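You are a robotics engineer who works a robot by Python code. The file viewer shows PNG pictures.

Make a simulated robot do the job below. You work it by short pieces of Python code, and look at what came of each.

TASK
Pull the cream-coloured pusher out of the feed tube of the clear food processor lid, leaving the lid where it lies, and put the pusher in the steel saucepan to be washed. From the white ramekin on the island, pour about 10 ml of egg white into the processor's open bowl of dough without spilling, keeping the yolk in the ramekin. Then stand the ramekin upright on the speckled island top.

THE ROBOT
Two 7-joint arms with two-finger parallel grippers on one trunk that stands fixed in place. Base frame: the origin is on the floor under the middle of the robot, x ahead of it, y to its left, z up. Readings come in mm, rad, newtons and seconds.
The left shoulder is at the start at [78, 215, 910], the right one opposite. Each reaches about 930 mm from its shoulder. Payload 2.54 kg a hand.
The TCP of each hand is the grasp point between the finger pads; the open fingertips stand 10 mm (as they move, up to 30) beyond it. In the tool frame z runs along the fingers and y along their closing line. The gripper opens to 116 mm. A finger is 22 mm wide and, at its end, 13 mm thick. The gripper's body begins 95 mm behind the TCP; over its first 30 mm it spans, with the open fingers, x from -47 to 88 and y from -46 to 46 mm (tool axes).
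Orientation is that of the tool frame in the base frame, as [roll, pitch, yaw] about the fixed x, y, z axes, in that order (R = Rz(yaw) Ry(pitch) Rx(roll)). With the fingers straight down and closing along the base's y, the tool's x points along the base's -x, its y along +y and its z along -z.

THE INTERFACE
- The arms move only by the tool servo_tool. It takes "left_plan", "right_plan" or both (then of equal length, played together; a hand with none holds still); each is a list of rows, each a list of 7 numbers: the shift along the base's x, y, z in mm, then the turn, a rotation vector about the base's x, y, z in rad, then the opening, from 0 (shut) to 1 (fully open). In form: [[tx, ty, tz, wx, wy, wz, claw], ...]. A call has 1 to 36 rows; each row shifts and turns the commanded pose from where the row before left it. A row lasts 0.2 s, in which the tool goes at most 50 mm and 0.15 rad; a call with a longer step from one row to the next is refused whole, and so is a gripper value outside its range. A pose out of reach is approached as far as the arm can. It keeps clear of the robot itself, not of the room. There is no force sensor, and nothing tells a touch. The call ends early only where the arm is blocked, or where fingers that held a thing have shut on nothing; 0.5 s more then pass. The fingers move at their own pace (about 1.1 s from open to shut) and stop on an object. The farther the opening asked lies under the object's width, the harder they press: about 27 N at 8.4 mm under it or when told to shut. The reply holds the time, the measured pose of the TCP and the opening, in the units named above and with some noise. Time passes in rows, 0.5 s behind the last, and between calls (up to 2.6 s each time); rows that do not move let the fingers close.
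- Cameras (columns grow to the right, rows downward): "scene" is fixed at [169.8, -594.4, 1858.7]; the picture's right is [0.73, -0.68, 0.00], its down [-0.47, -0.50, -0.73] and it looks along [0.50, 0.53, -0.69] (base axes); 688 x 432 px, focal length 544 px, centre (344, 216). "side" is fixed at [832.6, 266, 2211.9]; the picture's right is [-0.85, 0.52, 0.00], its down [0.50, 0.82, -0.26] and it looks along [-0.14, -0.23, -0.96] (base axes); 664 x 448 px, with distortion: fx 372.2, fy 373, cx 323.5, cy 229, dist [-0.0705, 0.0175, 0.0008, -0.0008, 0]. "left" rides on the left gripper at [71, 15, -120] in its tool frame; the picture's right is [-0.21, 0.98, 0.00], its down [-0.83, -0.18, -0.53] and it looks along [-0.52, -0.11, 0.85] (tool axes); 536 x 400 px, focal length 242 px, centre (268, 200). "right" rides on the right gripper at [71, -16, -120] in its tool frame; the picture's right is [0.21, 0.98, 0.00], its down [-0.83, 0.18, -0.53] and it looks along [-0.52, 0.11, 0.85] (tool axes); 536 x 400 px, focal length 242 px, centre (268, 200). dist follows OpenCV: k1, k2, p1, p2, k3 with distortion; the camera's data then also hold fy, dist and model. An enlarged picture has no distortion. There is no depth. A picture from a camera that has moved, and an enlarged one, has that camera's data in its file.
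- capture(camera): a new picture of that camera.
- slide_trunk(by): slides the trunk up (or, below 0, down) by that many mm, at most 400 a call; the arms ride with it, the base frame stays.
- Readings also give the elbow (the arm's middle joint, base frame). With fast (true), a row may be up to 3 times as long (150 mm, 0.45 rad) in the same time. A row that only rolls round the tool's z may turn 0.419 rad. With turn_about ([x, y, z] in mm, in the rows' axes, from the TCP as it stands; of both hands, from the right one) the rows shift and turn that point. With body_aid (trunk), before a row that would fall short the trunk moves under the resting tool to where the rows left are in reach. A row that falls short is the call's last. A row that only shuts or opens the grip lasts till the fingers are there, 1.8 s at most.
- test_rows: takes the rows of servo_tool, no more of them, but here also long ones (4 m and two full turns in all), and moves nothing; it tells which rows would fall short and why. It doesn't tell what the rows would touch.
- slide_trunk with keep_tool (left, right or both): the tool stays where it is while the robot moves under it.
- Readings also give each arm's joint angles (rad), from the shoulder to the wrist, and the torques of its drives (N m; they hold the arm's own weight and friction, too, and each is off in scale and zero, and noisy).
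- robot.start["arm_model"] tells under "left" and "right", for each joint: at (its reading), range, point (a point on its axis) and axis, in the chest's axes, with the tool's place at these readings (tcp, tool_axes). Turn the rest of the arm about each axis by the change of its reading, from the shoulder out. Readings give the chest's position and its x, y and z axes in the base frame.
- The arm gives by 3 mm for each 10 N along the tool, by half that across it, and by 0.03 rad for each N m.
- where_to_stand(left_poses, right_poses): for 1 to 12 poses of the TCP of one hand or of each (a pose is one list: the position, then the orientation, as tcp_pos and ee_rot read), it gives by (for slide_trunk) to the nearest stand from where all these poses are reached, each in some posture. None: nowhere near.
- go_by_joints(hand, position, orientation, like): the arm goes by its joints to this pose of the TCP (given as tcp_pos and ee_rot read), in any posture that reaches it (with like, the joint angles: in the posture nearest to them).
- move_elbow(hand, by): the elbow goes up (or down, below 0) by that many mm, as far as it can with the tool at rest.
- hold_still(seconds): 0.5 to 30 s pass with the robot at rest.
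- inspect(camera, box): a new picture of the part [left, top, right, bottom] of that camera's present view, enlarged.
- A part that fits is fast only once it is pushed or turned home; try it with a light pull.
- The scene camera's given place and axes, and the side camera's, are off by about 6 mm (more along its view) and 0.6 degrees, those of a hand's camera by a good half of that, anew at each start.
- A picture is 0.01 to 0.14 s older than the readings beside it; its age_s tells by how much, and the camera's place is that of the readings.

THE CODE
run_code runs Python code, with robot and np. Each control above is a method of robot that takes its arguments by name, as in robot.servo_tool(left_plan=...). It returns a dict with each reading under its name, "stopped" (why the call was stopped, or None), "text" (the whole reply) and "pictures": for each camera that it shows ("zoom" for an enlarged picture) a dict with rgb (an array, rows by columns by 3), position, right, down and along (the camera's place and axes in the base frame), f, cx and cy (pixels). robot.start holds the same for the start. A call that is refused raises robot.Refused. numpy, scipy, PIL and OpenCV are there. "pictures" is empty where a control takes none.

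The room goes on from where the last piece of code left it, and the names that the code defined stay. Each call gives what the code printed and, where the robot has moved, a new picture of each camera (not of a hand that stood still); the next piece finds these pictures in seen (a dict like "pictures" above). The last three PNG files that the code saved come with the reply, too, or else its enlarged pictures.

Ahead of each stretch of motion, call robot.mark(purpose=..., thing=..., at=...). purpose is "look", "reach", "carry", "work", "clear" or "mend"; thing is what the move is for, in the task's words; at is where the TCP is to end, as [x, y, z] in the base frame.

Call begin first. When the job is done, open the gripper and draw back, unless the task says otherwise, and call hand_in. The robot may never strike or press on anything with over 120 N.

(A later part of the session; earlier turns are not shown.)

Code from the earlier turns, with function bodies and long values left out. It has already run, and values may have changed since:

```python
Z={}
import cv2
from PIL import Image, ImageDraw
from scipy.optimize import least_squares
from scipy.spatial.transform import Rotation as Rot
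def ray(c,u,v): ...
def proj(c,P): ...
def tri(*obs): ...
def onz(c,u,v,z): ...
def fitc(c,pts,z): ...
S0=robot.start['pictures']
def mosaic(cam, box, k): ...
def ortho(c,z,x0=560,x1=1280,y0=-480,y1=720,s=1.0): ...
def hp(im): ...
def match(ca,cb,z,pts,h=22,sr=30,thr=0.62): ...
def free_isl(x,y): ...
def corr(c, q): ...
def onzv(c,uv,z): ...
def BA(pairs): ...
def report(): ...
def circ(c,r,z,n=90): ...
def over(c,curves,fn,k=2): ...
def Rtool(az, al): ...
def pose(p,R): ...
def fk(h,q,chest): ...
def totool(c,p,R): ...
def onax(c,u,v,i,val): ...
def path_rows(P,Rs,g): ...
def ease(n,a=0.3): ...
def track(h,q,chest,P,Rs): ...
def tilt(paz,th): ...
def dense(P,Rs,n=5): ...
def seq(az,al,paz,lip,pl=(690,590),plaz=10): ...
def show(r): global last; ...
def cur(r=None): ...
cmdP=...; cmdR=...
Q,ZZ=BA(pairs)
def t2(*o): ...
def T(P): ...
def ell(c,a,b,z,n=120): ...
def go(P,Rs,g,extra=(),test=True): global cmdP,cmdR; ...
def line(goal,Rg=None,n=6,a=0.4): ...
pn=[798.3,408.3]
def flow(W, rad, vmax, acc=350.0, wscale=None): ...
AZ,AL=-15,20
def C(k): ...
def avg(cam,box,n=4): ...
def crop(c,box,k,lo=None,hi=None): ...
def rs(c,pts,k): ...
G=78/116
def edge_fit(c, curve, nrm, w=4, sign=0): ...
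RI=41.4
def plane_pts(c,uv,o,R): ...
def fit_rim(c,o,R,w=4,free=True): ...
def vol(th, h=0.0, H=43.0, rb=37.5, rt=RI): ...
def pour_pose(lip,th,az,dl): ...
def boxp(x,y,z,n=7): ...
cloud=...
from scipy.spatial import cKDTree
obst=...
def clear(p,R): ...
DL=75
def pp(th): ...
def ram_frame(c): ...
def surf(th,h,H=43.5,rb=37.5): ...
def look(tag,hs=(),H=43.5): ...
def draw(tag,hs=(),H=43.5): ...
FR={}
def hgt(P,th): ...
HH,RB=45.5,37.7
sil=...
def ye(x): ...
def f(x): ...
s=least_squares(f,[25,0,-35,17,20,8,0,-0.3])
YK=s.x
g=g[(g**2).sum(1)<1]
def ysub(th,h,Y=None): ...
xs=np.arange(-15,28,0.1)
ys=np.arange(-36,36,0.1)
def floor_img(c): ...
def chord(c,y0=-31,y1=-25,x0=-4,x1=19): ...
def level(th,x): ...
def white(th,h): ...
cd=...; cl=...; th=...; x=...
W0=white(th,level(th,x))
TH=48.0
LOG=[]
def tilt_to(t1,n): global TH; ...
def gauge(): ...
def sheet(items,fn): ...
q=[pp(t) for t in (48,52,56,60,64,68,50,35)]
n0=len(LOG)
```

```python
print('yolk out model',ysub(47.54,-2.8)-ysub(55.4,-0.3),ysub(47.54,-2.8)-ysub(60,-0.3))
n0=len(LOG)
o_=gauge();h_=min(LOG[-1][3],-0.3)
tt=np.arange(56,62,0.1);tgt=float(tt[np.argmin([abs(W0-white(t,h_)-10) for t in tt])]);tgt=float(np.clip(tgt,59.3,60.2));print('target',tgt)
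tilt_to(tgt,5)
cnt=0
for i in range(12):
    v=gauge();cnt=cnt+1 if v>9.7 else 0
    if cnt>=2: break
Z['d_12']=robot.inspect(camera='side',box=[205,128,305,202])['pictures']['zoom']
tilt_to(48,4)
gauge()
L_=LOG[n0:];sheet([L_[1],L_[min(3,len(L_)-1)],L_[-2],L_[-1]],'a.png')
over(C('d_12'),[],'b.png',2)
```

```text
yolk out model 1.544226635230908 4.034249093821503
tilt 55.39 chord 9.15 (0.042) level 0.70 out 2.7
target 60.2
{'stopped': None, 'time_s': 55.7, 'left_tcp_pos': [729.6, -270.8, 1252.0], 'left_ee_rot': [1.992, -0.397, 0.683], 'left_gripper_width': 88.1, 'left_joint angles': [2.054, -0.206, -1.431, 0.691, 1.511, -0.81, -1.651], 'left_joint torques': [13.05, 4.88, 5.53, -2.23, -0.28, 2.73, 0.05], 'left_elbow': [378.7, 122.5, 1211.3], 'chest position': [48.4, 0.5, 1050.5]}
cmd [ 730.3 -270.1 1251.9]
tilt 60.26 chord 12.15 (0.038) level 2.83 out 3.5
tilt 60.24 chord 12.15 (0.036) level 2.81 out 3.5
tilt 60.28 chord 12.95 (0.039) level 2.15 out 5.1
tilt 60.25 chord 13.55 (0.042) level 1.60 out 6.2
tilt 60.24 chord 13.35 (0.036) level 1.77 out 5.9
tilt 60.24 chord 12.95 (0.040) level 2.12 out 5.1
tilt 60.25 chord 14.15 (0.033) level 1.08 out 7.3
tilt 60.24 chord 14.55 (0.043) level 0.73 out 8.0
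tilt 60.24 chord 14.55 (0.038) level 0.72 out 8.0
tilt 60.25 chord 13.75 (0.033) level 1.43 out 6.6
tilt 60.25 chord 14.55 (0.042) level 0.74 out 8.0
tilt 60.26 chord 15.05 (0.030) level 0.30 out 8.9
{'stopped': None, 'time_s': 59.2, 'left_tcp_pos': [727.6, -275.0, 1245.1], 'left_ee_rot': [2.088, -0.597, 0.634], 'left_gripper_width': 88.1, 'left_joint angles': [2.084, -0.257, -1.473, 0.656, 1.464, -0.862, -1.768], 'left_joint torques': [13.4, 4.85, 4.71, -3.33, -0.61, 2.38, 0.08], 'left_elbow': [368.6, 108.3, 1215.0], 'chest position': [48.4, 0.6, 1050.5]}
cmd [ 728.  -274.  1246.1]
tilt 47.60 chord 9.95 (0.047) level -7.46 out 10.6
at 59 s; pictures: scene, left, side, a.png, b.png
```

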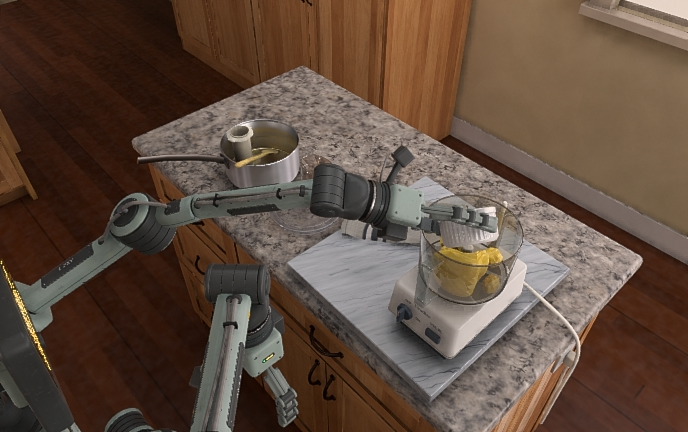

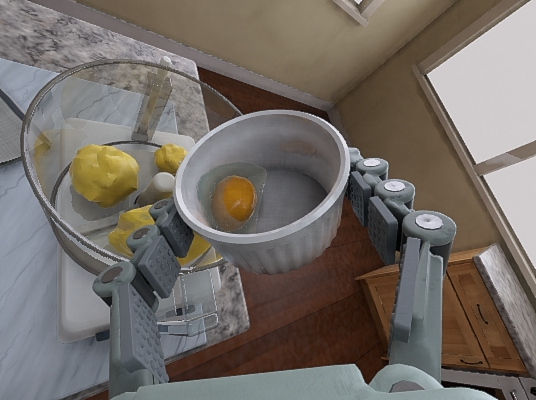

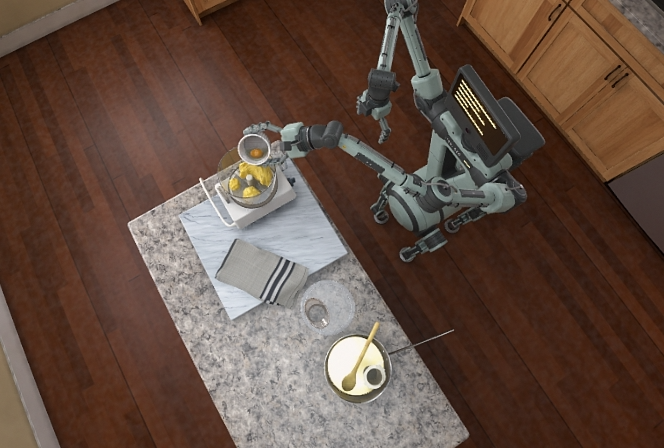

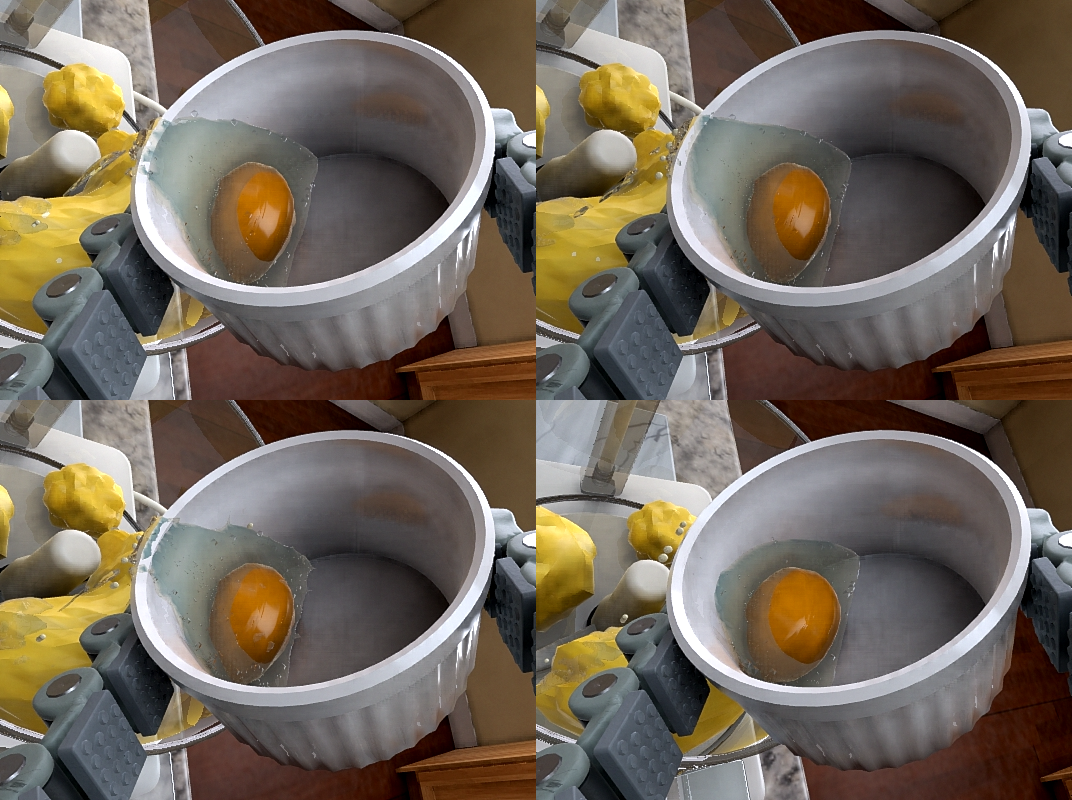

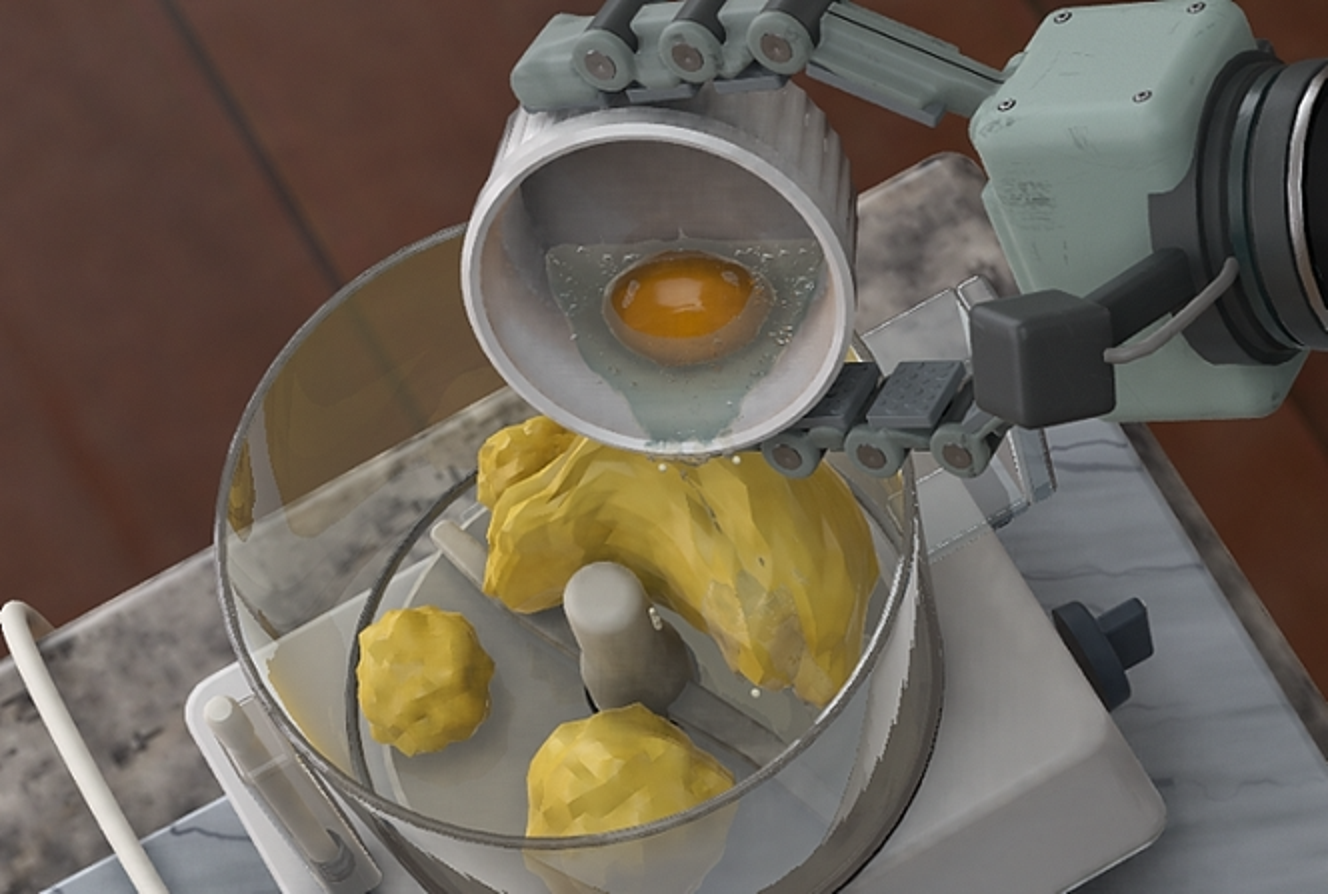

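```python
for i in range(3): gauge()
look('13')
cl,cd,th,o,Rr=FR['13'];print(chord(cl),chord(cd),chord(cd,23,30))
x=chord(cl)[0];h=level(th,x)
over(crop(cl,[0,0,536,400],2,30,170),[surf(th,h,HH,RB)],'a.png',1);over(cd,[surf(th,h,HH,RB)],'b.png',1)
c9=FR['9'];over(crop(c9[0],[0,0,536,400],2,30,170),[surf(c9[2],-2.8,HH,RB)],'c.png',1)
```

```text
tilt 47.53 chord 9.55 (0.045) level -7.23 out 10.2
tilt 47.55 chord 9.85 (0.048) level -7.43 out 10.5
tilt 47.55 chord 9.85 (0.048) level -7.43 out 10.5
rim centre [ 739.4 -257.7 1264. ] tilt 47.56 lip [ 754.2 -232.  1231.5] 0.027518170727951485
[ 1.1  8.4 17.4] 0.32875973256404123
[]
(np.float64(9.75), np.float64(0.049)) (np.float64(5.85), np.float64(0.048)) (np.float64(5.85), np.float64(0.048))
at 63 s; pictures: a.png, b.png, c.png
```

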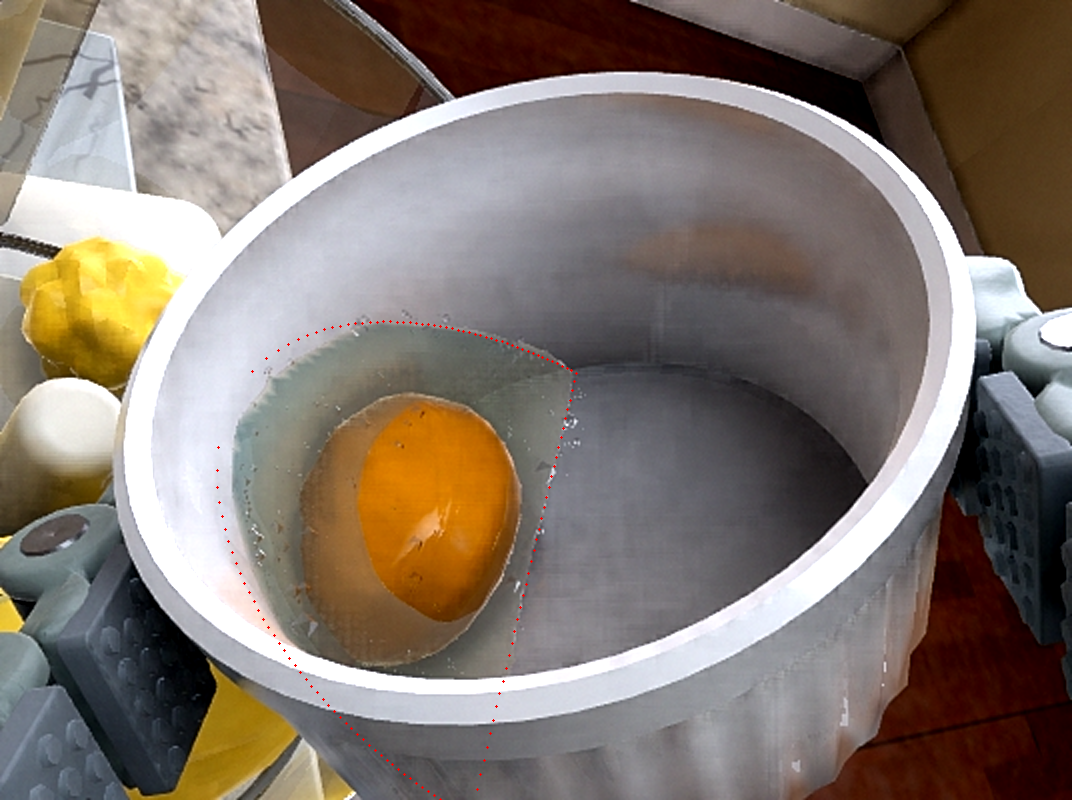

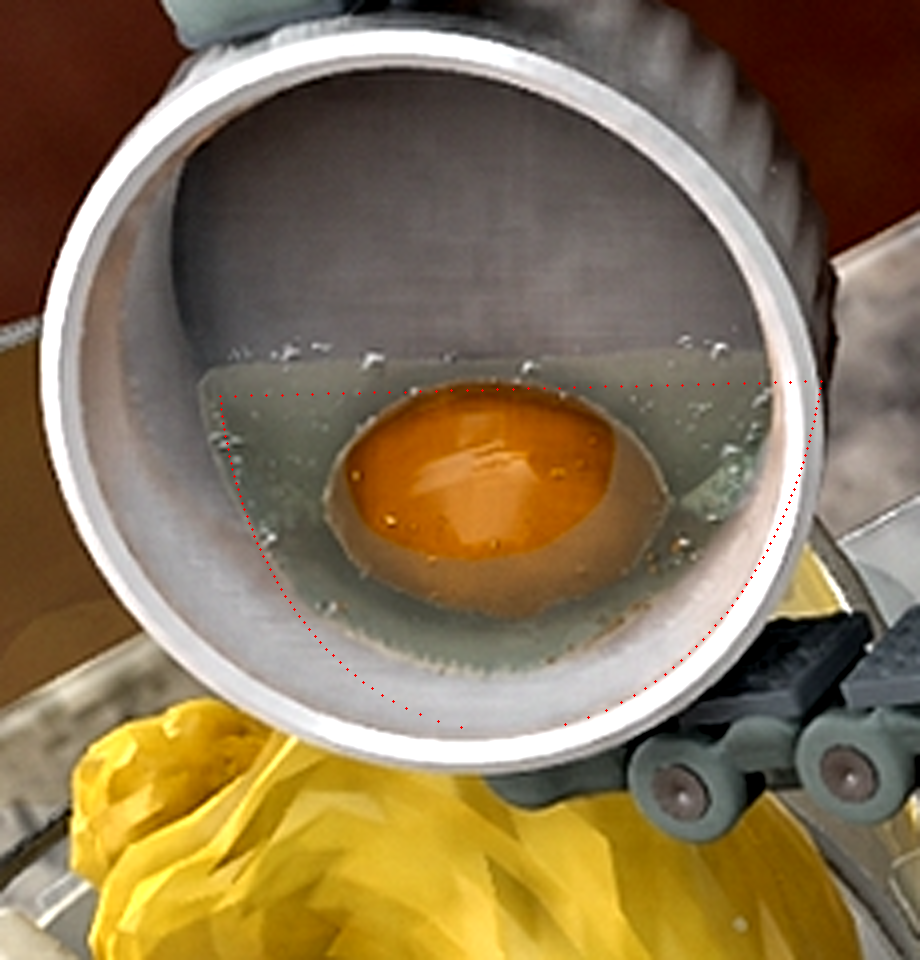

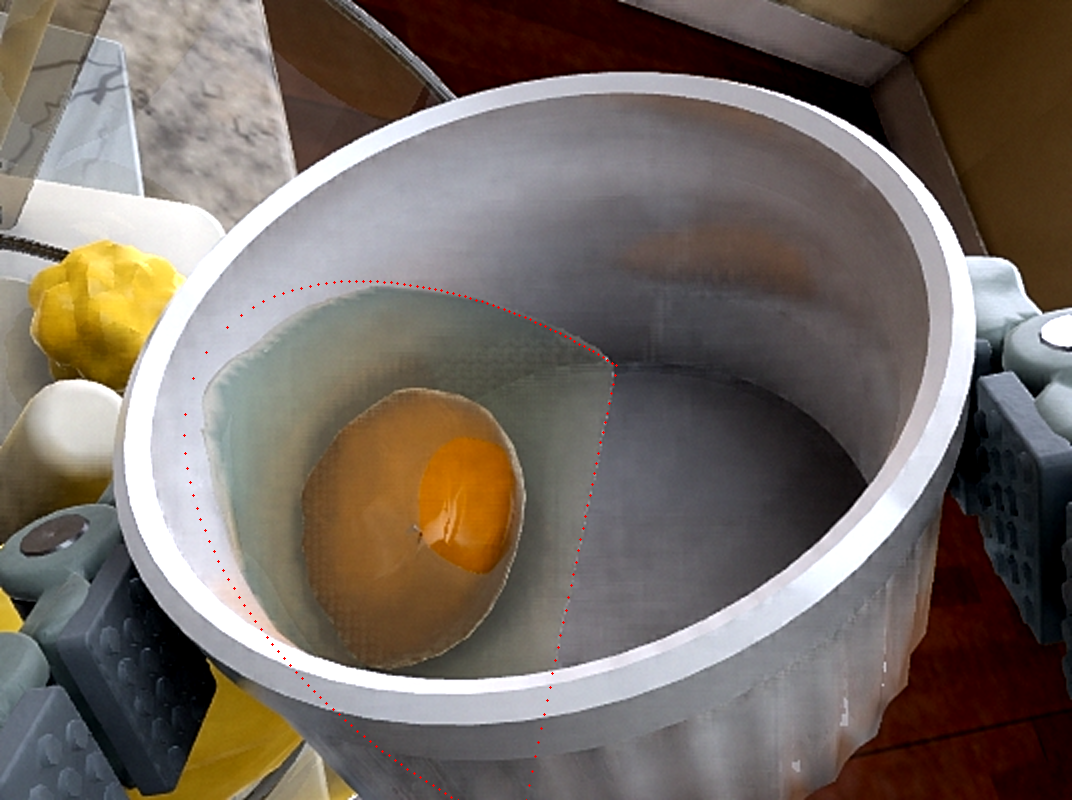

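```python
he=tri((C('d_pan'),614,87),(corr(S0['scene'],Q['scene']),137,159));print(he)
Rp=Rtool(14,AL);pl=np.array([700,622,973.5-30.8])-Rp.apply([0,0,3])
X=flow([[*cmdP,48,AZ],[712,-230,1248,10,AZ],[690,-90,1250,0,-13],[690,600,1125,0,16],[pl[0],pl[1],pl[2]+14,0,14],[*pl,0,14]],[(60,60),(70,120),(90,90),0],[100,160,220,150,35],acc=300)
P=[x[:3] for x in X];Rs=[tilt(x[4]+DL,x[3])*Rtool(x[4],AL) for x in X]
obst=cKDTree(np.vstack([obst.data,np.linspace([694,425,1005],he[0]+[0,0,8],60),np.linspace([676,326,1056],[866,453,934],60),circ(pn,103,1012),circ(pn,102,970),circ(pn,101,940),circ([770,452],36,1036),ell([819.6,199.8],34,50,1044)]))
cloud['wrist']=boxp((-45,45),(-45,45),(-280,-160))
for x,p,R in zip(X,P,Rs): print(x.round(0),clear(p,R))
print(len(X),robot.test_rows(left_plan=path_rows(P,Rs,G)[:36])['text'])
Z['d_14']=robot.inspect(camera='side',box=[195,128,345,240])['pictures']['zoom']
Z['l_14']=robot.inspect(camera='left',box=[10,50,270,350])['pictures']['zoom']
over(C('d_14'),[],'a.png');over(C('l_14'),[],'b.png')
```

```text
(array([ 498.9,  462.5, 1083. ]), [1.2, 1.2])
[ 728. -274. 1246.   48.  -15.] {'ram': 19.0, 'fing': 12.0, 'body': 67.0, 'wrist': 120.0}
[ 727. -272. 1246.   47.  -15.] {'ram': 19.0, 'fing': 13.0, 'body': 69.0, 'wrist': 122.0}
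[ 726. -268. 1246.   42.  -15.] {'ram': 19.0, 'fing': 14.0, 'body': 73.0, 'wrist': 126.0}
[ 724. -262. 1247.   38.  -15.] {'ram': 20.0, 'fing': 15.0, 'body': 79.0, 'wrist': 130.0}
[ 722. -257. 1247.   33.  -15.] {'ram': 20.0, 'fing': 17.0, 'body': 82.0, 'wrist': 135.0}
[ 720. -251. 1247.   28.  -15.] {'ram': 20.0, 'fing': 18.0, 'body': 86.0, 'wrist': 138.0}
[ 718. -245. 1247.   23.  -15.] {'ram': 21.0, 'fing': 23.0, 'body': 89.0, 'wrist': 141.0}
[ 715. -237. 1248.   18.  -15.] {'ram': 23.0, 'fing': 26.0, 'body': 92.0, 'wrist': 145.0}
[ 712. -224. 1248.   14.  -15.] {'ram': 25.0, 'fing': 31.0, 'body': 97.0, 'wrist': 149.0}
[ 708. -204. 1248.    9.  -15.] {'ram': 29.0, 'fing': 42.0, 'body': 102.0, 'wrist': 156.0}
[ 704. -177. 1249.    6.  -14.] {'ram': 33.0, 'fing': 49.0, 'body': 110.0, 'wrist': 165.0}
[ 699. -147. 1249.    4.  -14.] {'ram': 37.0, 'fing': 51.0, 'body': 126.0, 'wrist': 180.0}
[ 695. -114. 1248.    2.  -13.] {'ram': 50.0, 'fing': 60.0, 'body': 147.0, 'wrist': 198.0}
[ 693.  -78. 1245.    1.  -12.] {'ram': 75.0, 'fing': 78.0, 'body': 172.0, 'wrist': 220.0}
[ 691.  -40. 1240.    0.  -11.] {'ram': 107.0, 'fing': 104.0, 'body': 198.0, 'wrist': 244.0}
[ 690.    0. 1233.    0.   -9.] {'ram': 143.0, 'fing': 136.0, 'body': 222.0, 'wrist': 271.0}
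[ 690.   43. 1226.    0.   -7.] {'ram': 183.0, 'fing': 172.0, 'body': 249.0, 'wrist': 299.0}
[ 690.   85. 1218.    0.   -6.] {'ram': 173.0, 'fing': 182.0, 'body': 262.0, 'wrist': 290.0}
[ 690.  128. 1211.    0.   -4.] {'ram': 156.0, 'fing': 171.0, 'body': 231.0, 'wrist': 265.0}
[ 690.  170. 1203.    0.   -2.] {'ram': 144.0, 'fing': 162.0, 'body': 203.0, 'wrist': 243.0}
[ 690.  213. 1195.    0.   -0.] {'ram': 135.0, 'fing': 136.0, 'body': 180.0, 'wrist': 225.0}
[ 690.  256. 1187.    0.    2.] {'ram': 111.0, 'fing': 119.0, 'body': 163.0, 'wrist': 200.0}
[ 690.  298. 1180.    0.    3.] {'ram': 99.0, 'fing': 112.0, 'body': 152.0, 'wrist': 166.0}
[ 690.  341. 1172.    0.    5.] {'ram': 93.0, 'fing': 108.0, 'body': 125.0, 'wrist': 133.0}
[ 690.  383. 1164.    0.    7.] {'ram': 85.0, 'fing': 97.0, 'body': 93.0, 'wrist': 104.0}
[ 690.  426. 1157.    0.    9.] {'ram': 95.0, 'fing': 97.0, 'body': 69.0, 'wrist': 82.0}
[ 690.  468. 1149.    0.   10.] {'ram': 88.0, 'fing': 102.0, 'body': 57.0, 'wrist': 74.0}
[ 690.  511. 1141.    0.   12.] {'ram': 82.0, 'fing': 92.0, 'body': 53.0, 'wrist': 70.0}
[ 690.  551. 1129.    0.   14.] {'ram': 82.0, 'fing': 85.0, 'body': 47.0, 'wrist': 61.0}
[ 691.  581. 1106.    0.   15.] {'ram': 84.0, 'fing': 79.0, 'body': 52.0, 'wrist': 48.0}
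[ 692.  600. 1077.    0.   15.] {'ram': 82.0, 'fing': 76.0, 'body': 66.0, 'wrist': 42.0}
[ 693.  610. 1046.    0.   15.] {'ram': 80.0, 'fing': 66.0, 'body': 70.0, 'wrist': 48.0}
[ 695.  614. 1017.    0.   15.] {'ram': 82.0, 'fing': 63.0, 'body': 78.0, 'wrist': 52.0}
[696. 618. 987.   0.  14.] {'ram': 83.0, 'fing': 66.0, 'body': 87.0, 'wrist': 57.0}
[697. 620. 966.   0.  14.] {'ram': 87.0, 'fing': 68.0, 'body': 93.0, 'wrist': 60.0}
[697. 621. 956.   0.  14.] {'ram': 87.0, 'fing': 68.0, 'body': 96.0, 'wrist': 61.0}
[697. 621. 949.   0.  14.] {'ram': 87.0, 'fing': 69.0, 'body': 98.0, 'wrist': 62.0}
[697. 621. 944.   0.  14.] {'ram': 87.0, 'fing': 70.0, 'body': 100.0, 'wrist': 63.0}
38 every row is in reach
at 66 s; pictures: scene, side, a.png, b.png
```

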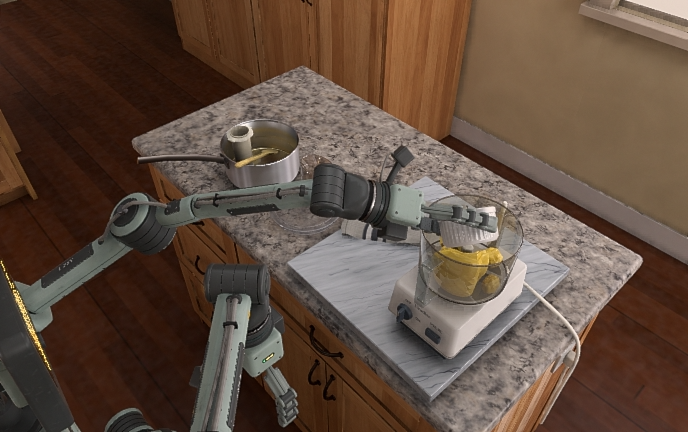

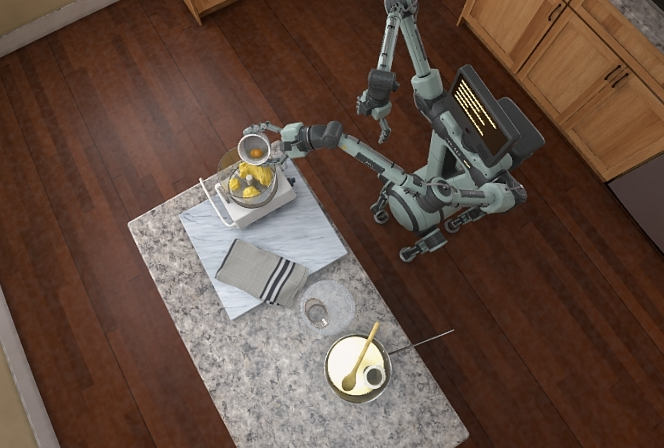

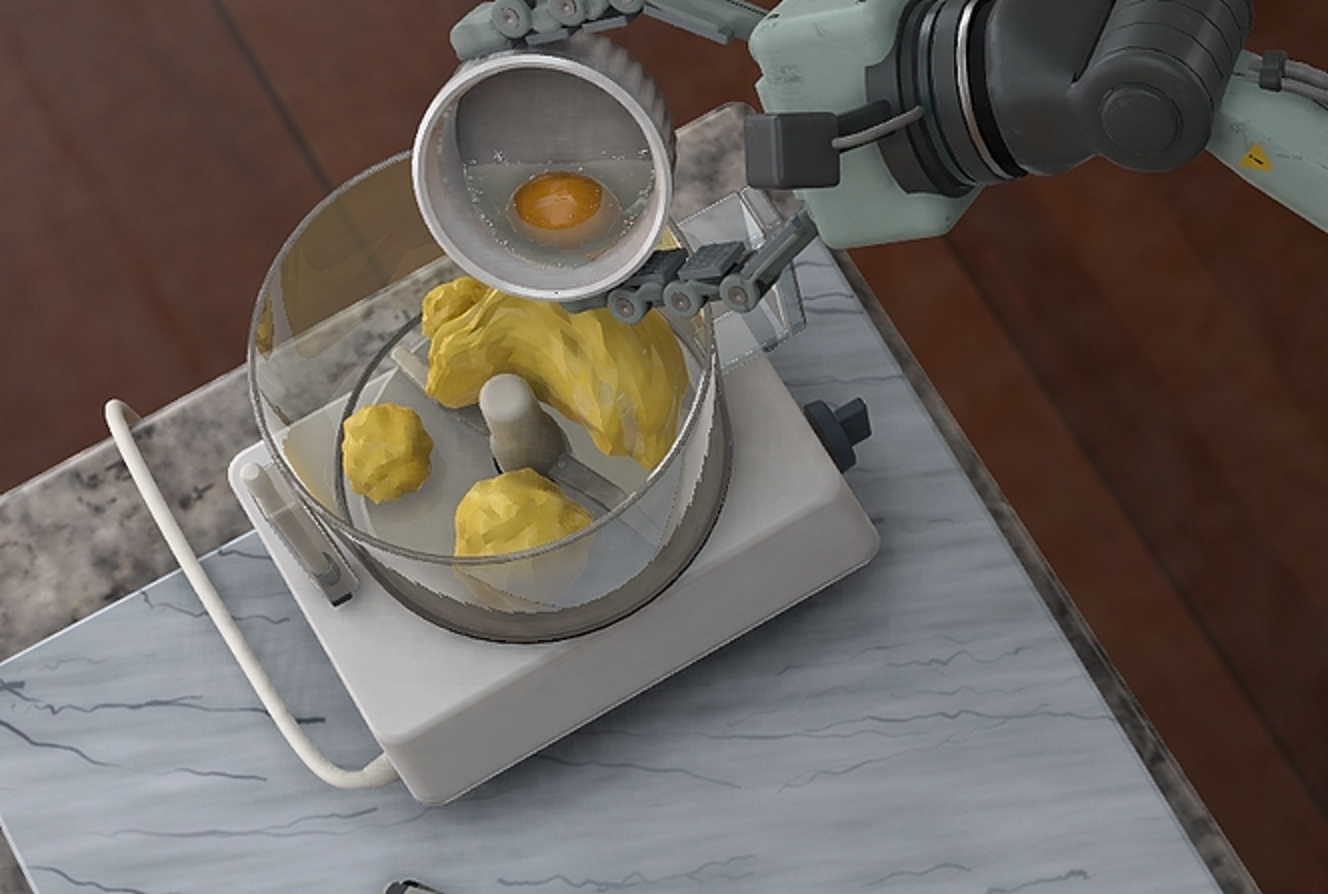

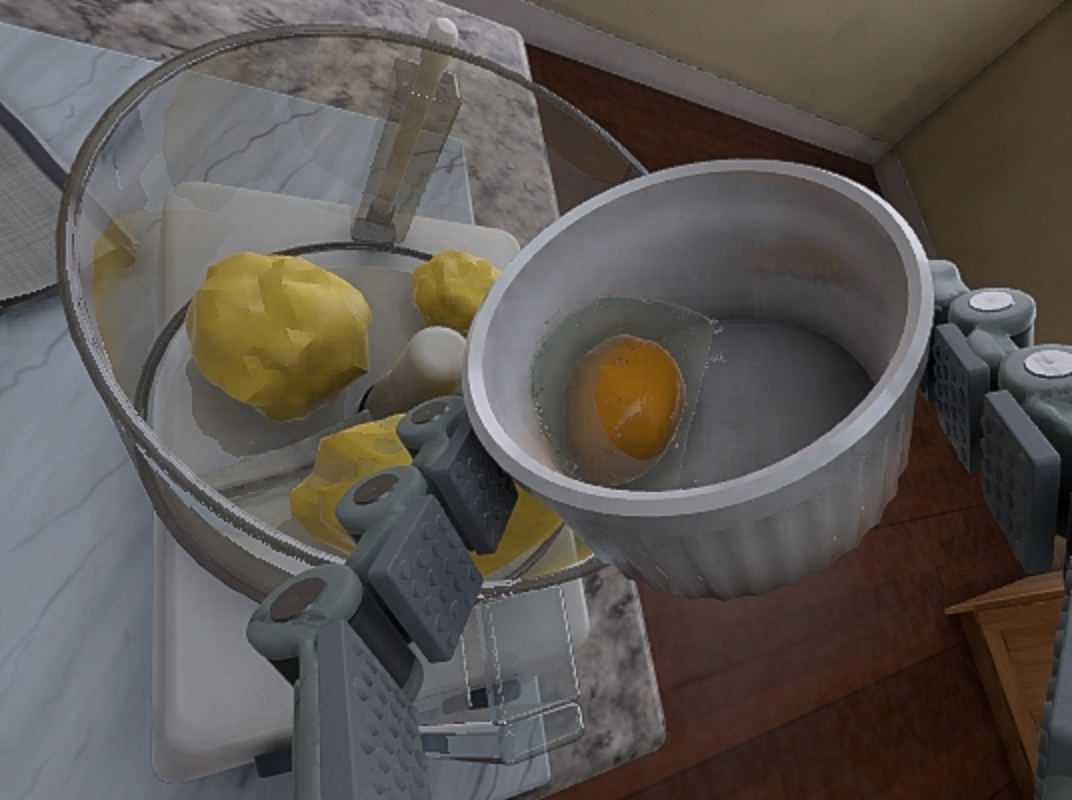

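```python
X=flow([[*cmdP,48,AZ],[712,-230,1248,10,AZ],[690,-90,1250,0,-13],[690,612,1132,0,16],[pl[0],pl[1],pl[2]+14,0,14],[*pl,0,14]],[(60,60),(70,120),(90,90),0],[110,170,240,155,35],acc=300)
P=[x[:3] for x in X];Rs=[tilt(x[4]+DL,x[3])*Rtool(x[4],AL) for x in X]
print(len(X),np.linalg.norm(np.diff(P,axis=0),axis=1).max(),min(min(clear(p,R).values()) for p,R in zip(P[12:],Rs[12:])))
robot.mark(purpose='carry',thing='white ramekin',at=[float(v) for v in pl])
go(P,Rs,G)
Z['l_15']=robot.inspect(camera='left',box=[130,70,410,280])['pictures']['zoom']
print(ram_frame(C('l_15'))[::2])
u,v=proj(corr(S0['scene'],Q['scene']),[700,622,945])[0]
Z['s_15']=robot.inspect(camera='scene',box=[int(u-57),int(v-36),int(u+57),int(v+36)])['pictures']['zoom']
```

```text
36 47.21914433097514 52.0
{'stopped': None, 'time_s': 73.7, 'left_tcp_pos': [697.2, 622.0, 944.5], 'left_ee_rot': [3.132, -1.222, 0.255], 'left_gripper_width': 88.1, 'left_joint angles': [1.963, 1.424, -2.091, 1.475, 0.789, -0.349, -2.222], 'left_joint torques': [8.03, -3.77, 9.08, -0.8, -0.34, 1.69, 0.12], 'left_elbow': [144.2, 559.9, 1065.2], 'chest position': [48.3, 0.6, 1050.0]}
cmd [697.3 621.3 943.7]
(array([698.45604059, 623.1043258 , 970.24211266]), np.float64(0.07435054643539352))
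at 74 s; pictures: scene, left, side, 187_zoom.png, 188_zoom.png
```

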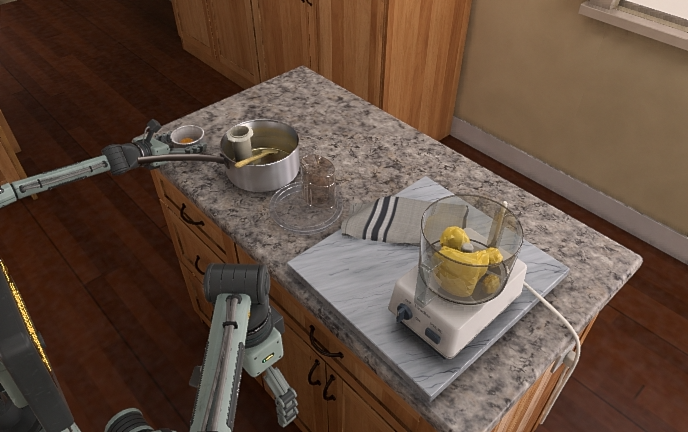

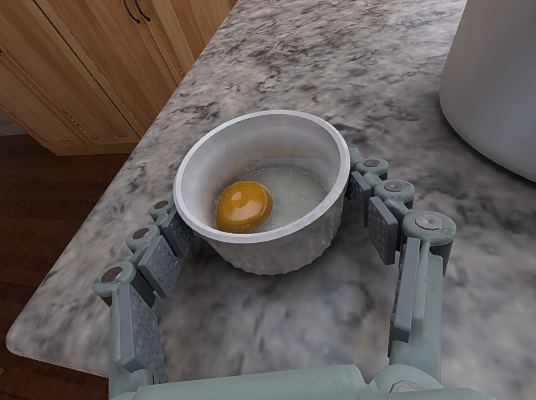

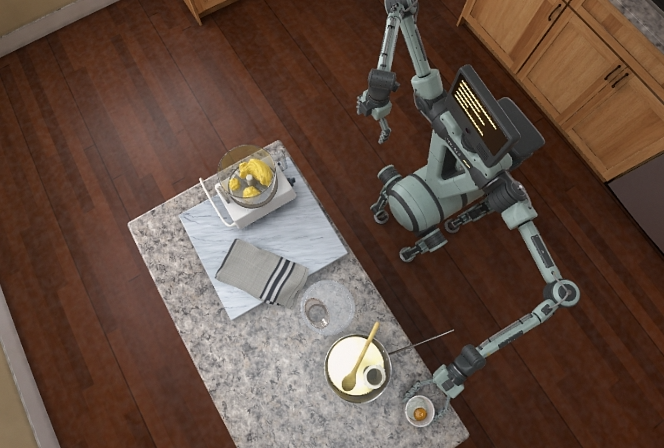

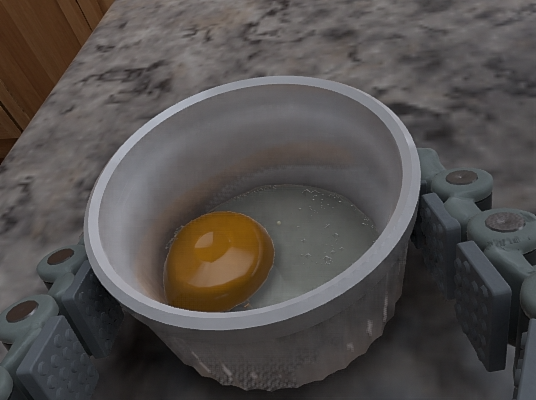

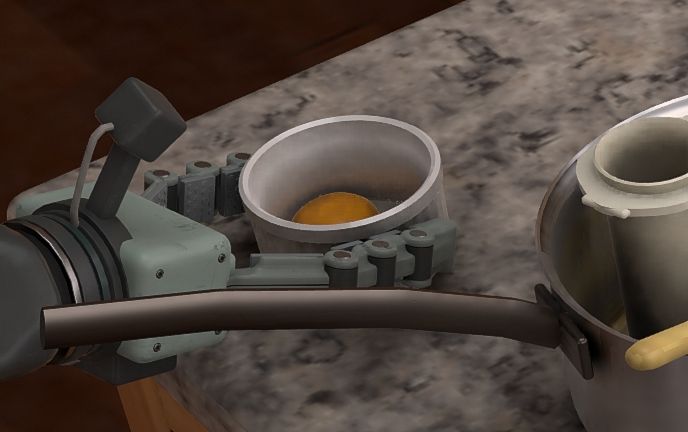

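```python
goal=cmdP+[-65,-8,125]
P,Rs=line(goal,Rtool(14,AL),n=7)
print(min(min(clear(p,R).values()) for p,R in zip(P,Rs)))
robot.mark(purpose='clear',thing='white ramekin',at=[float(v) for v in goal])
go([P[0]]+P,[Rs[0]]+Rs,1.0)
a=robot.inspect(camera='scene',box=[140,100,365,242])['pictures']['zoom']
b=robot.inspect(camera='scene',box=[285,180,585,390])['pictures']['zoom']
c=robot.inspect(camera='side',box=[195,135,305,235])['pictures']['zoom']
```

```text
62.0
{'stopped': None, 'time_s': 76.9, 'left_tcp_pos': [631.1, 613.9, 1069.9], 'left_ee_rot': [3.132, -1.22, 0.255], 'left_gripper_width': 116.1, 'left_joint angles': [2.169, 1.592, -1.874, 1.663, 1.119, -0.719, -2.66], 'left_joint torques': [5.67, -5.62, 8.17, 0.56, -0.41, 2.08, 0.09], 'left_elbow': [89.7, 563.4, 1052.9], 'chest position': [48.2, 0.5, 1050.0]}
cmd [ 632.3  613.3 1068.7]
at 78 s; pictures: scene, left, side, 192_zoom.png, 193_zoom.png, 194_zoom.png
```

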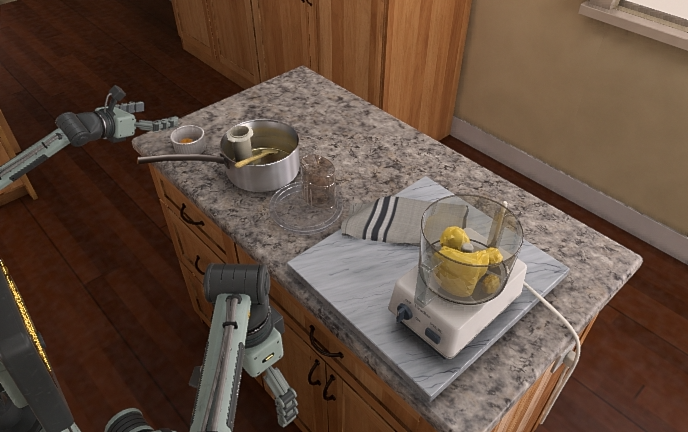

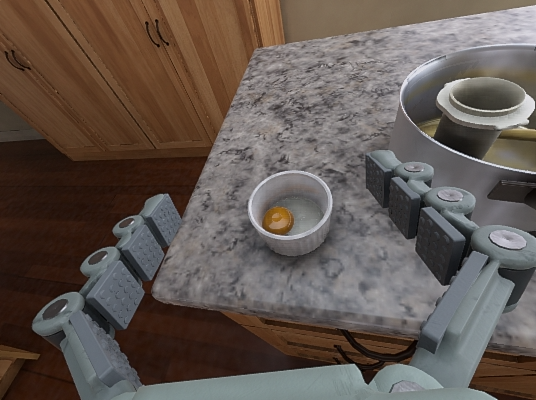

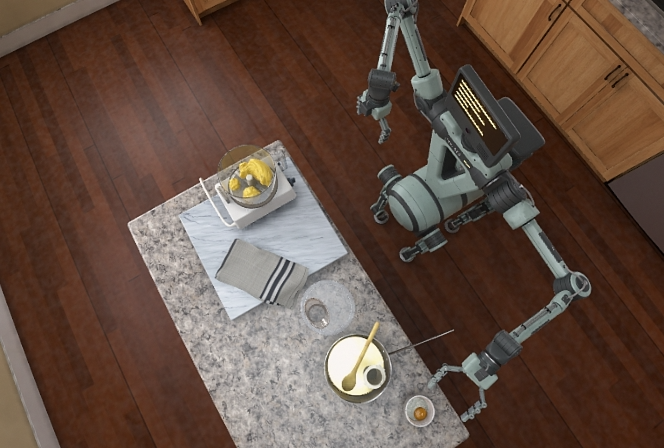

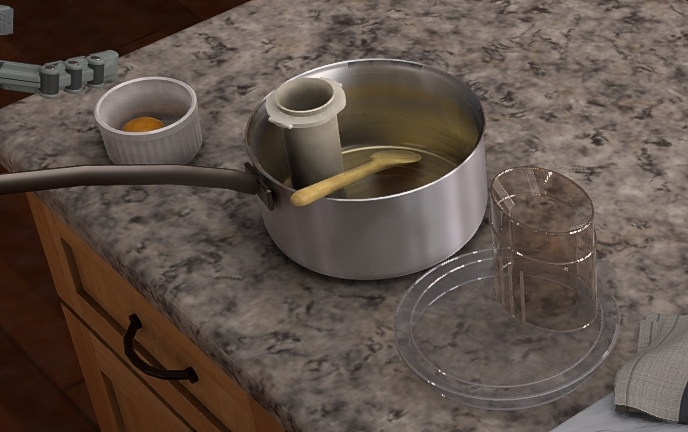

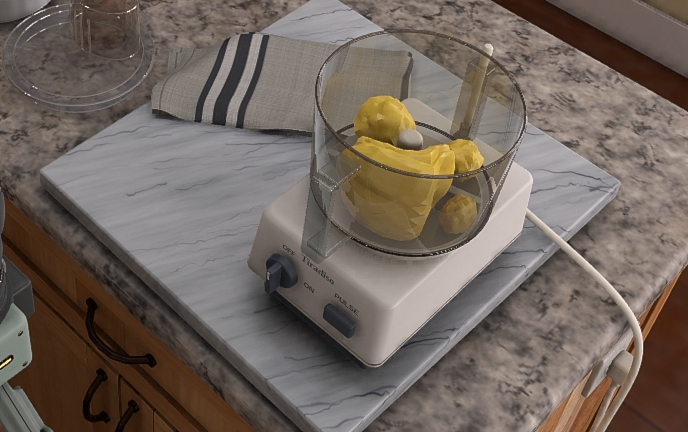

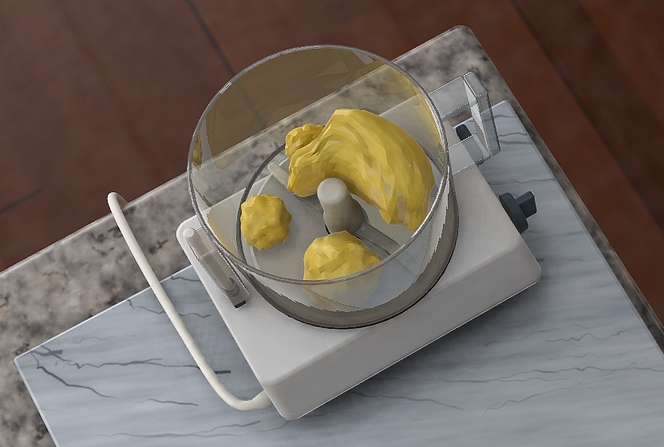

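Request:
hand_in()

```text
Handed in.
```

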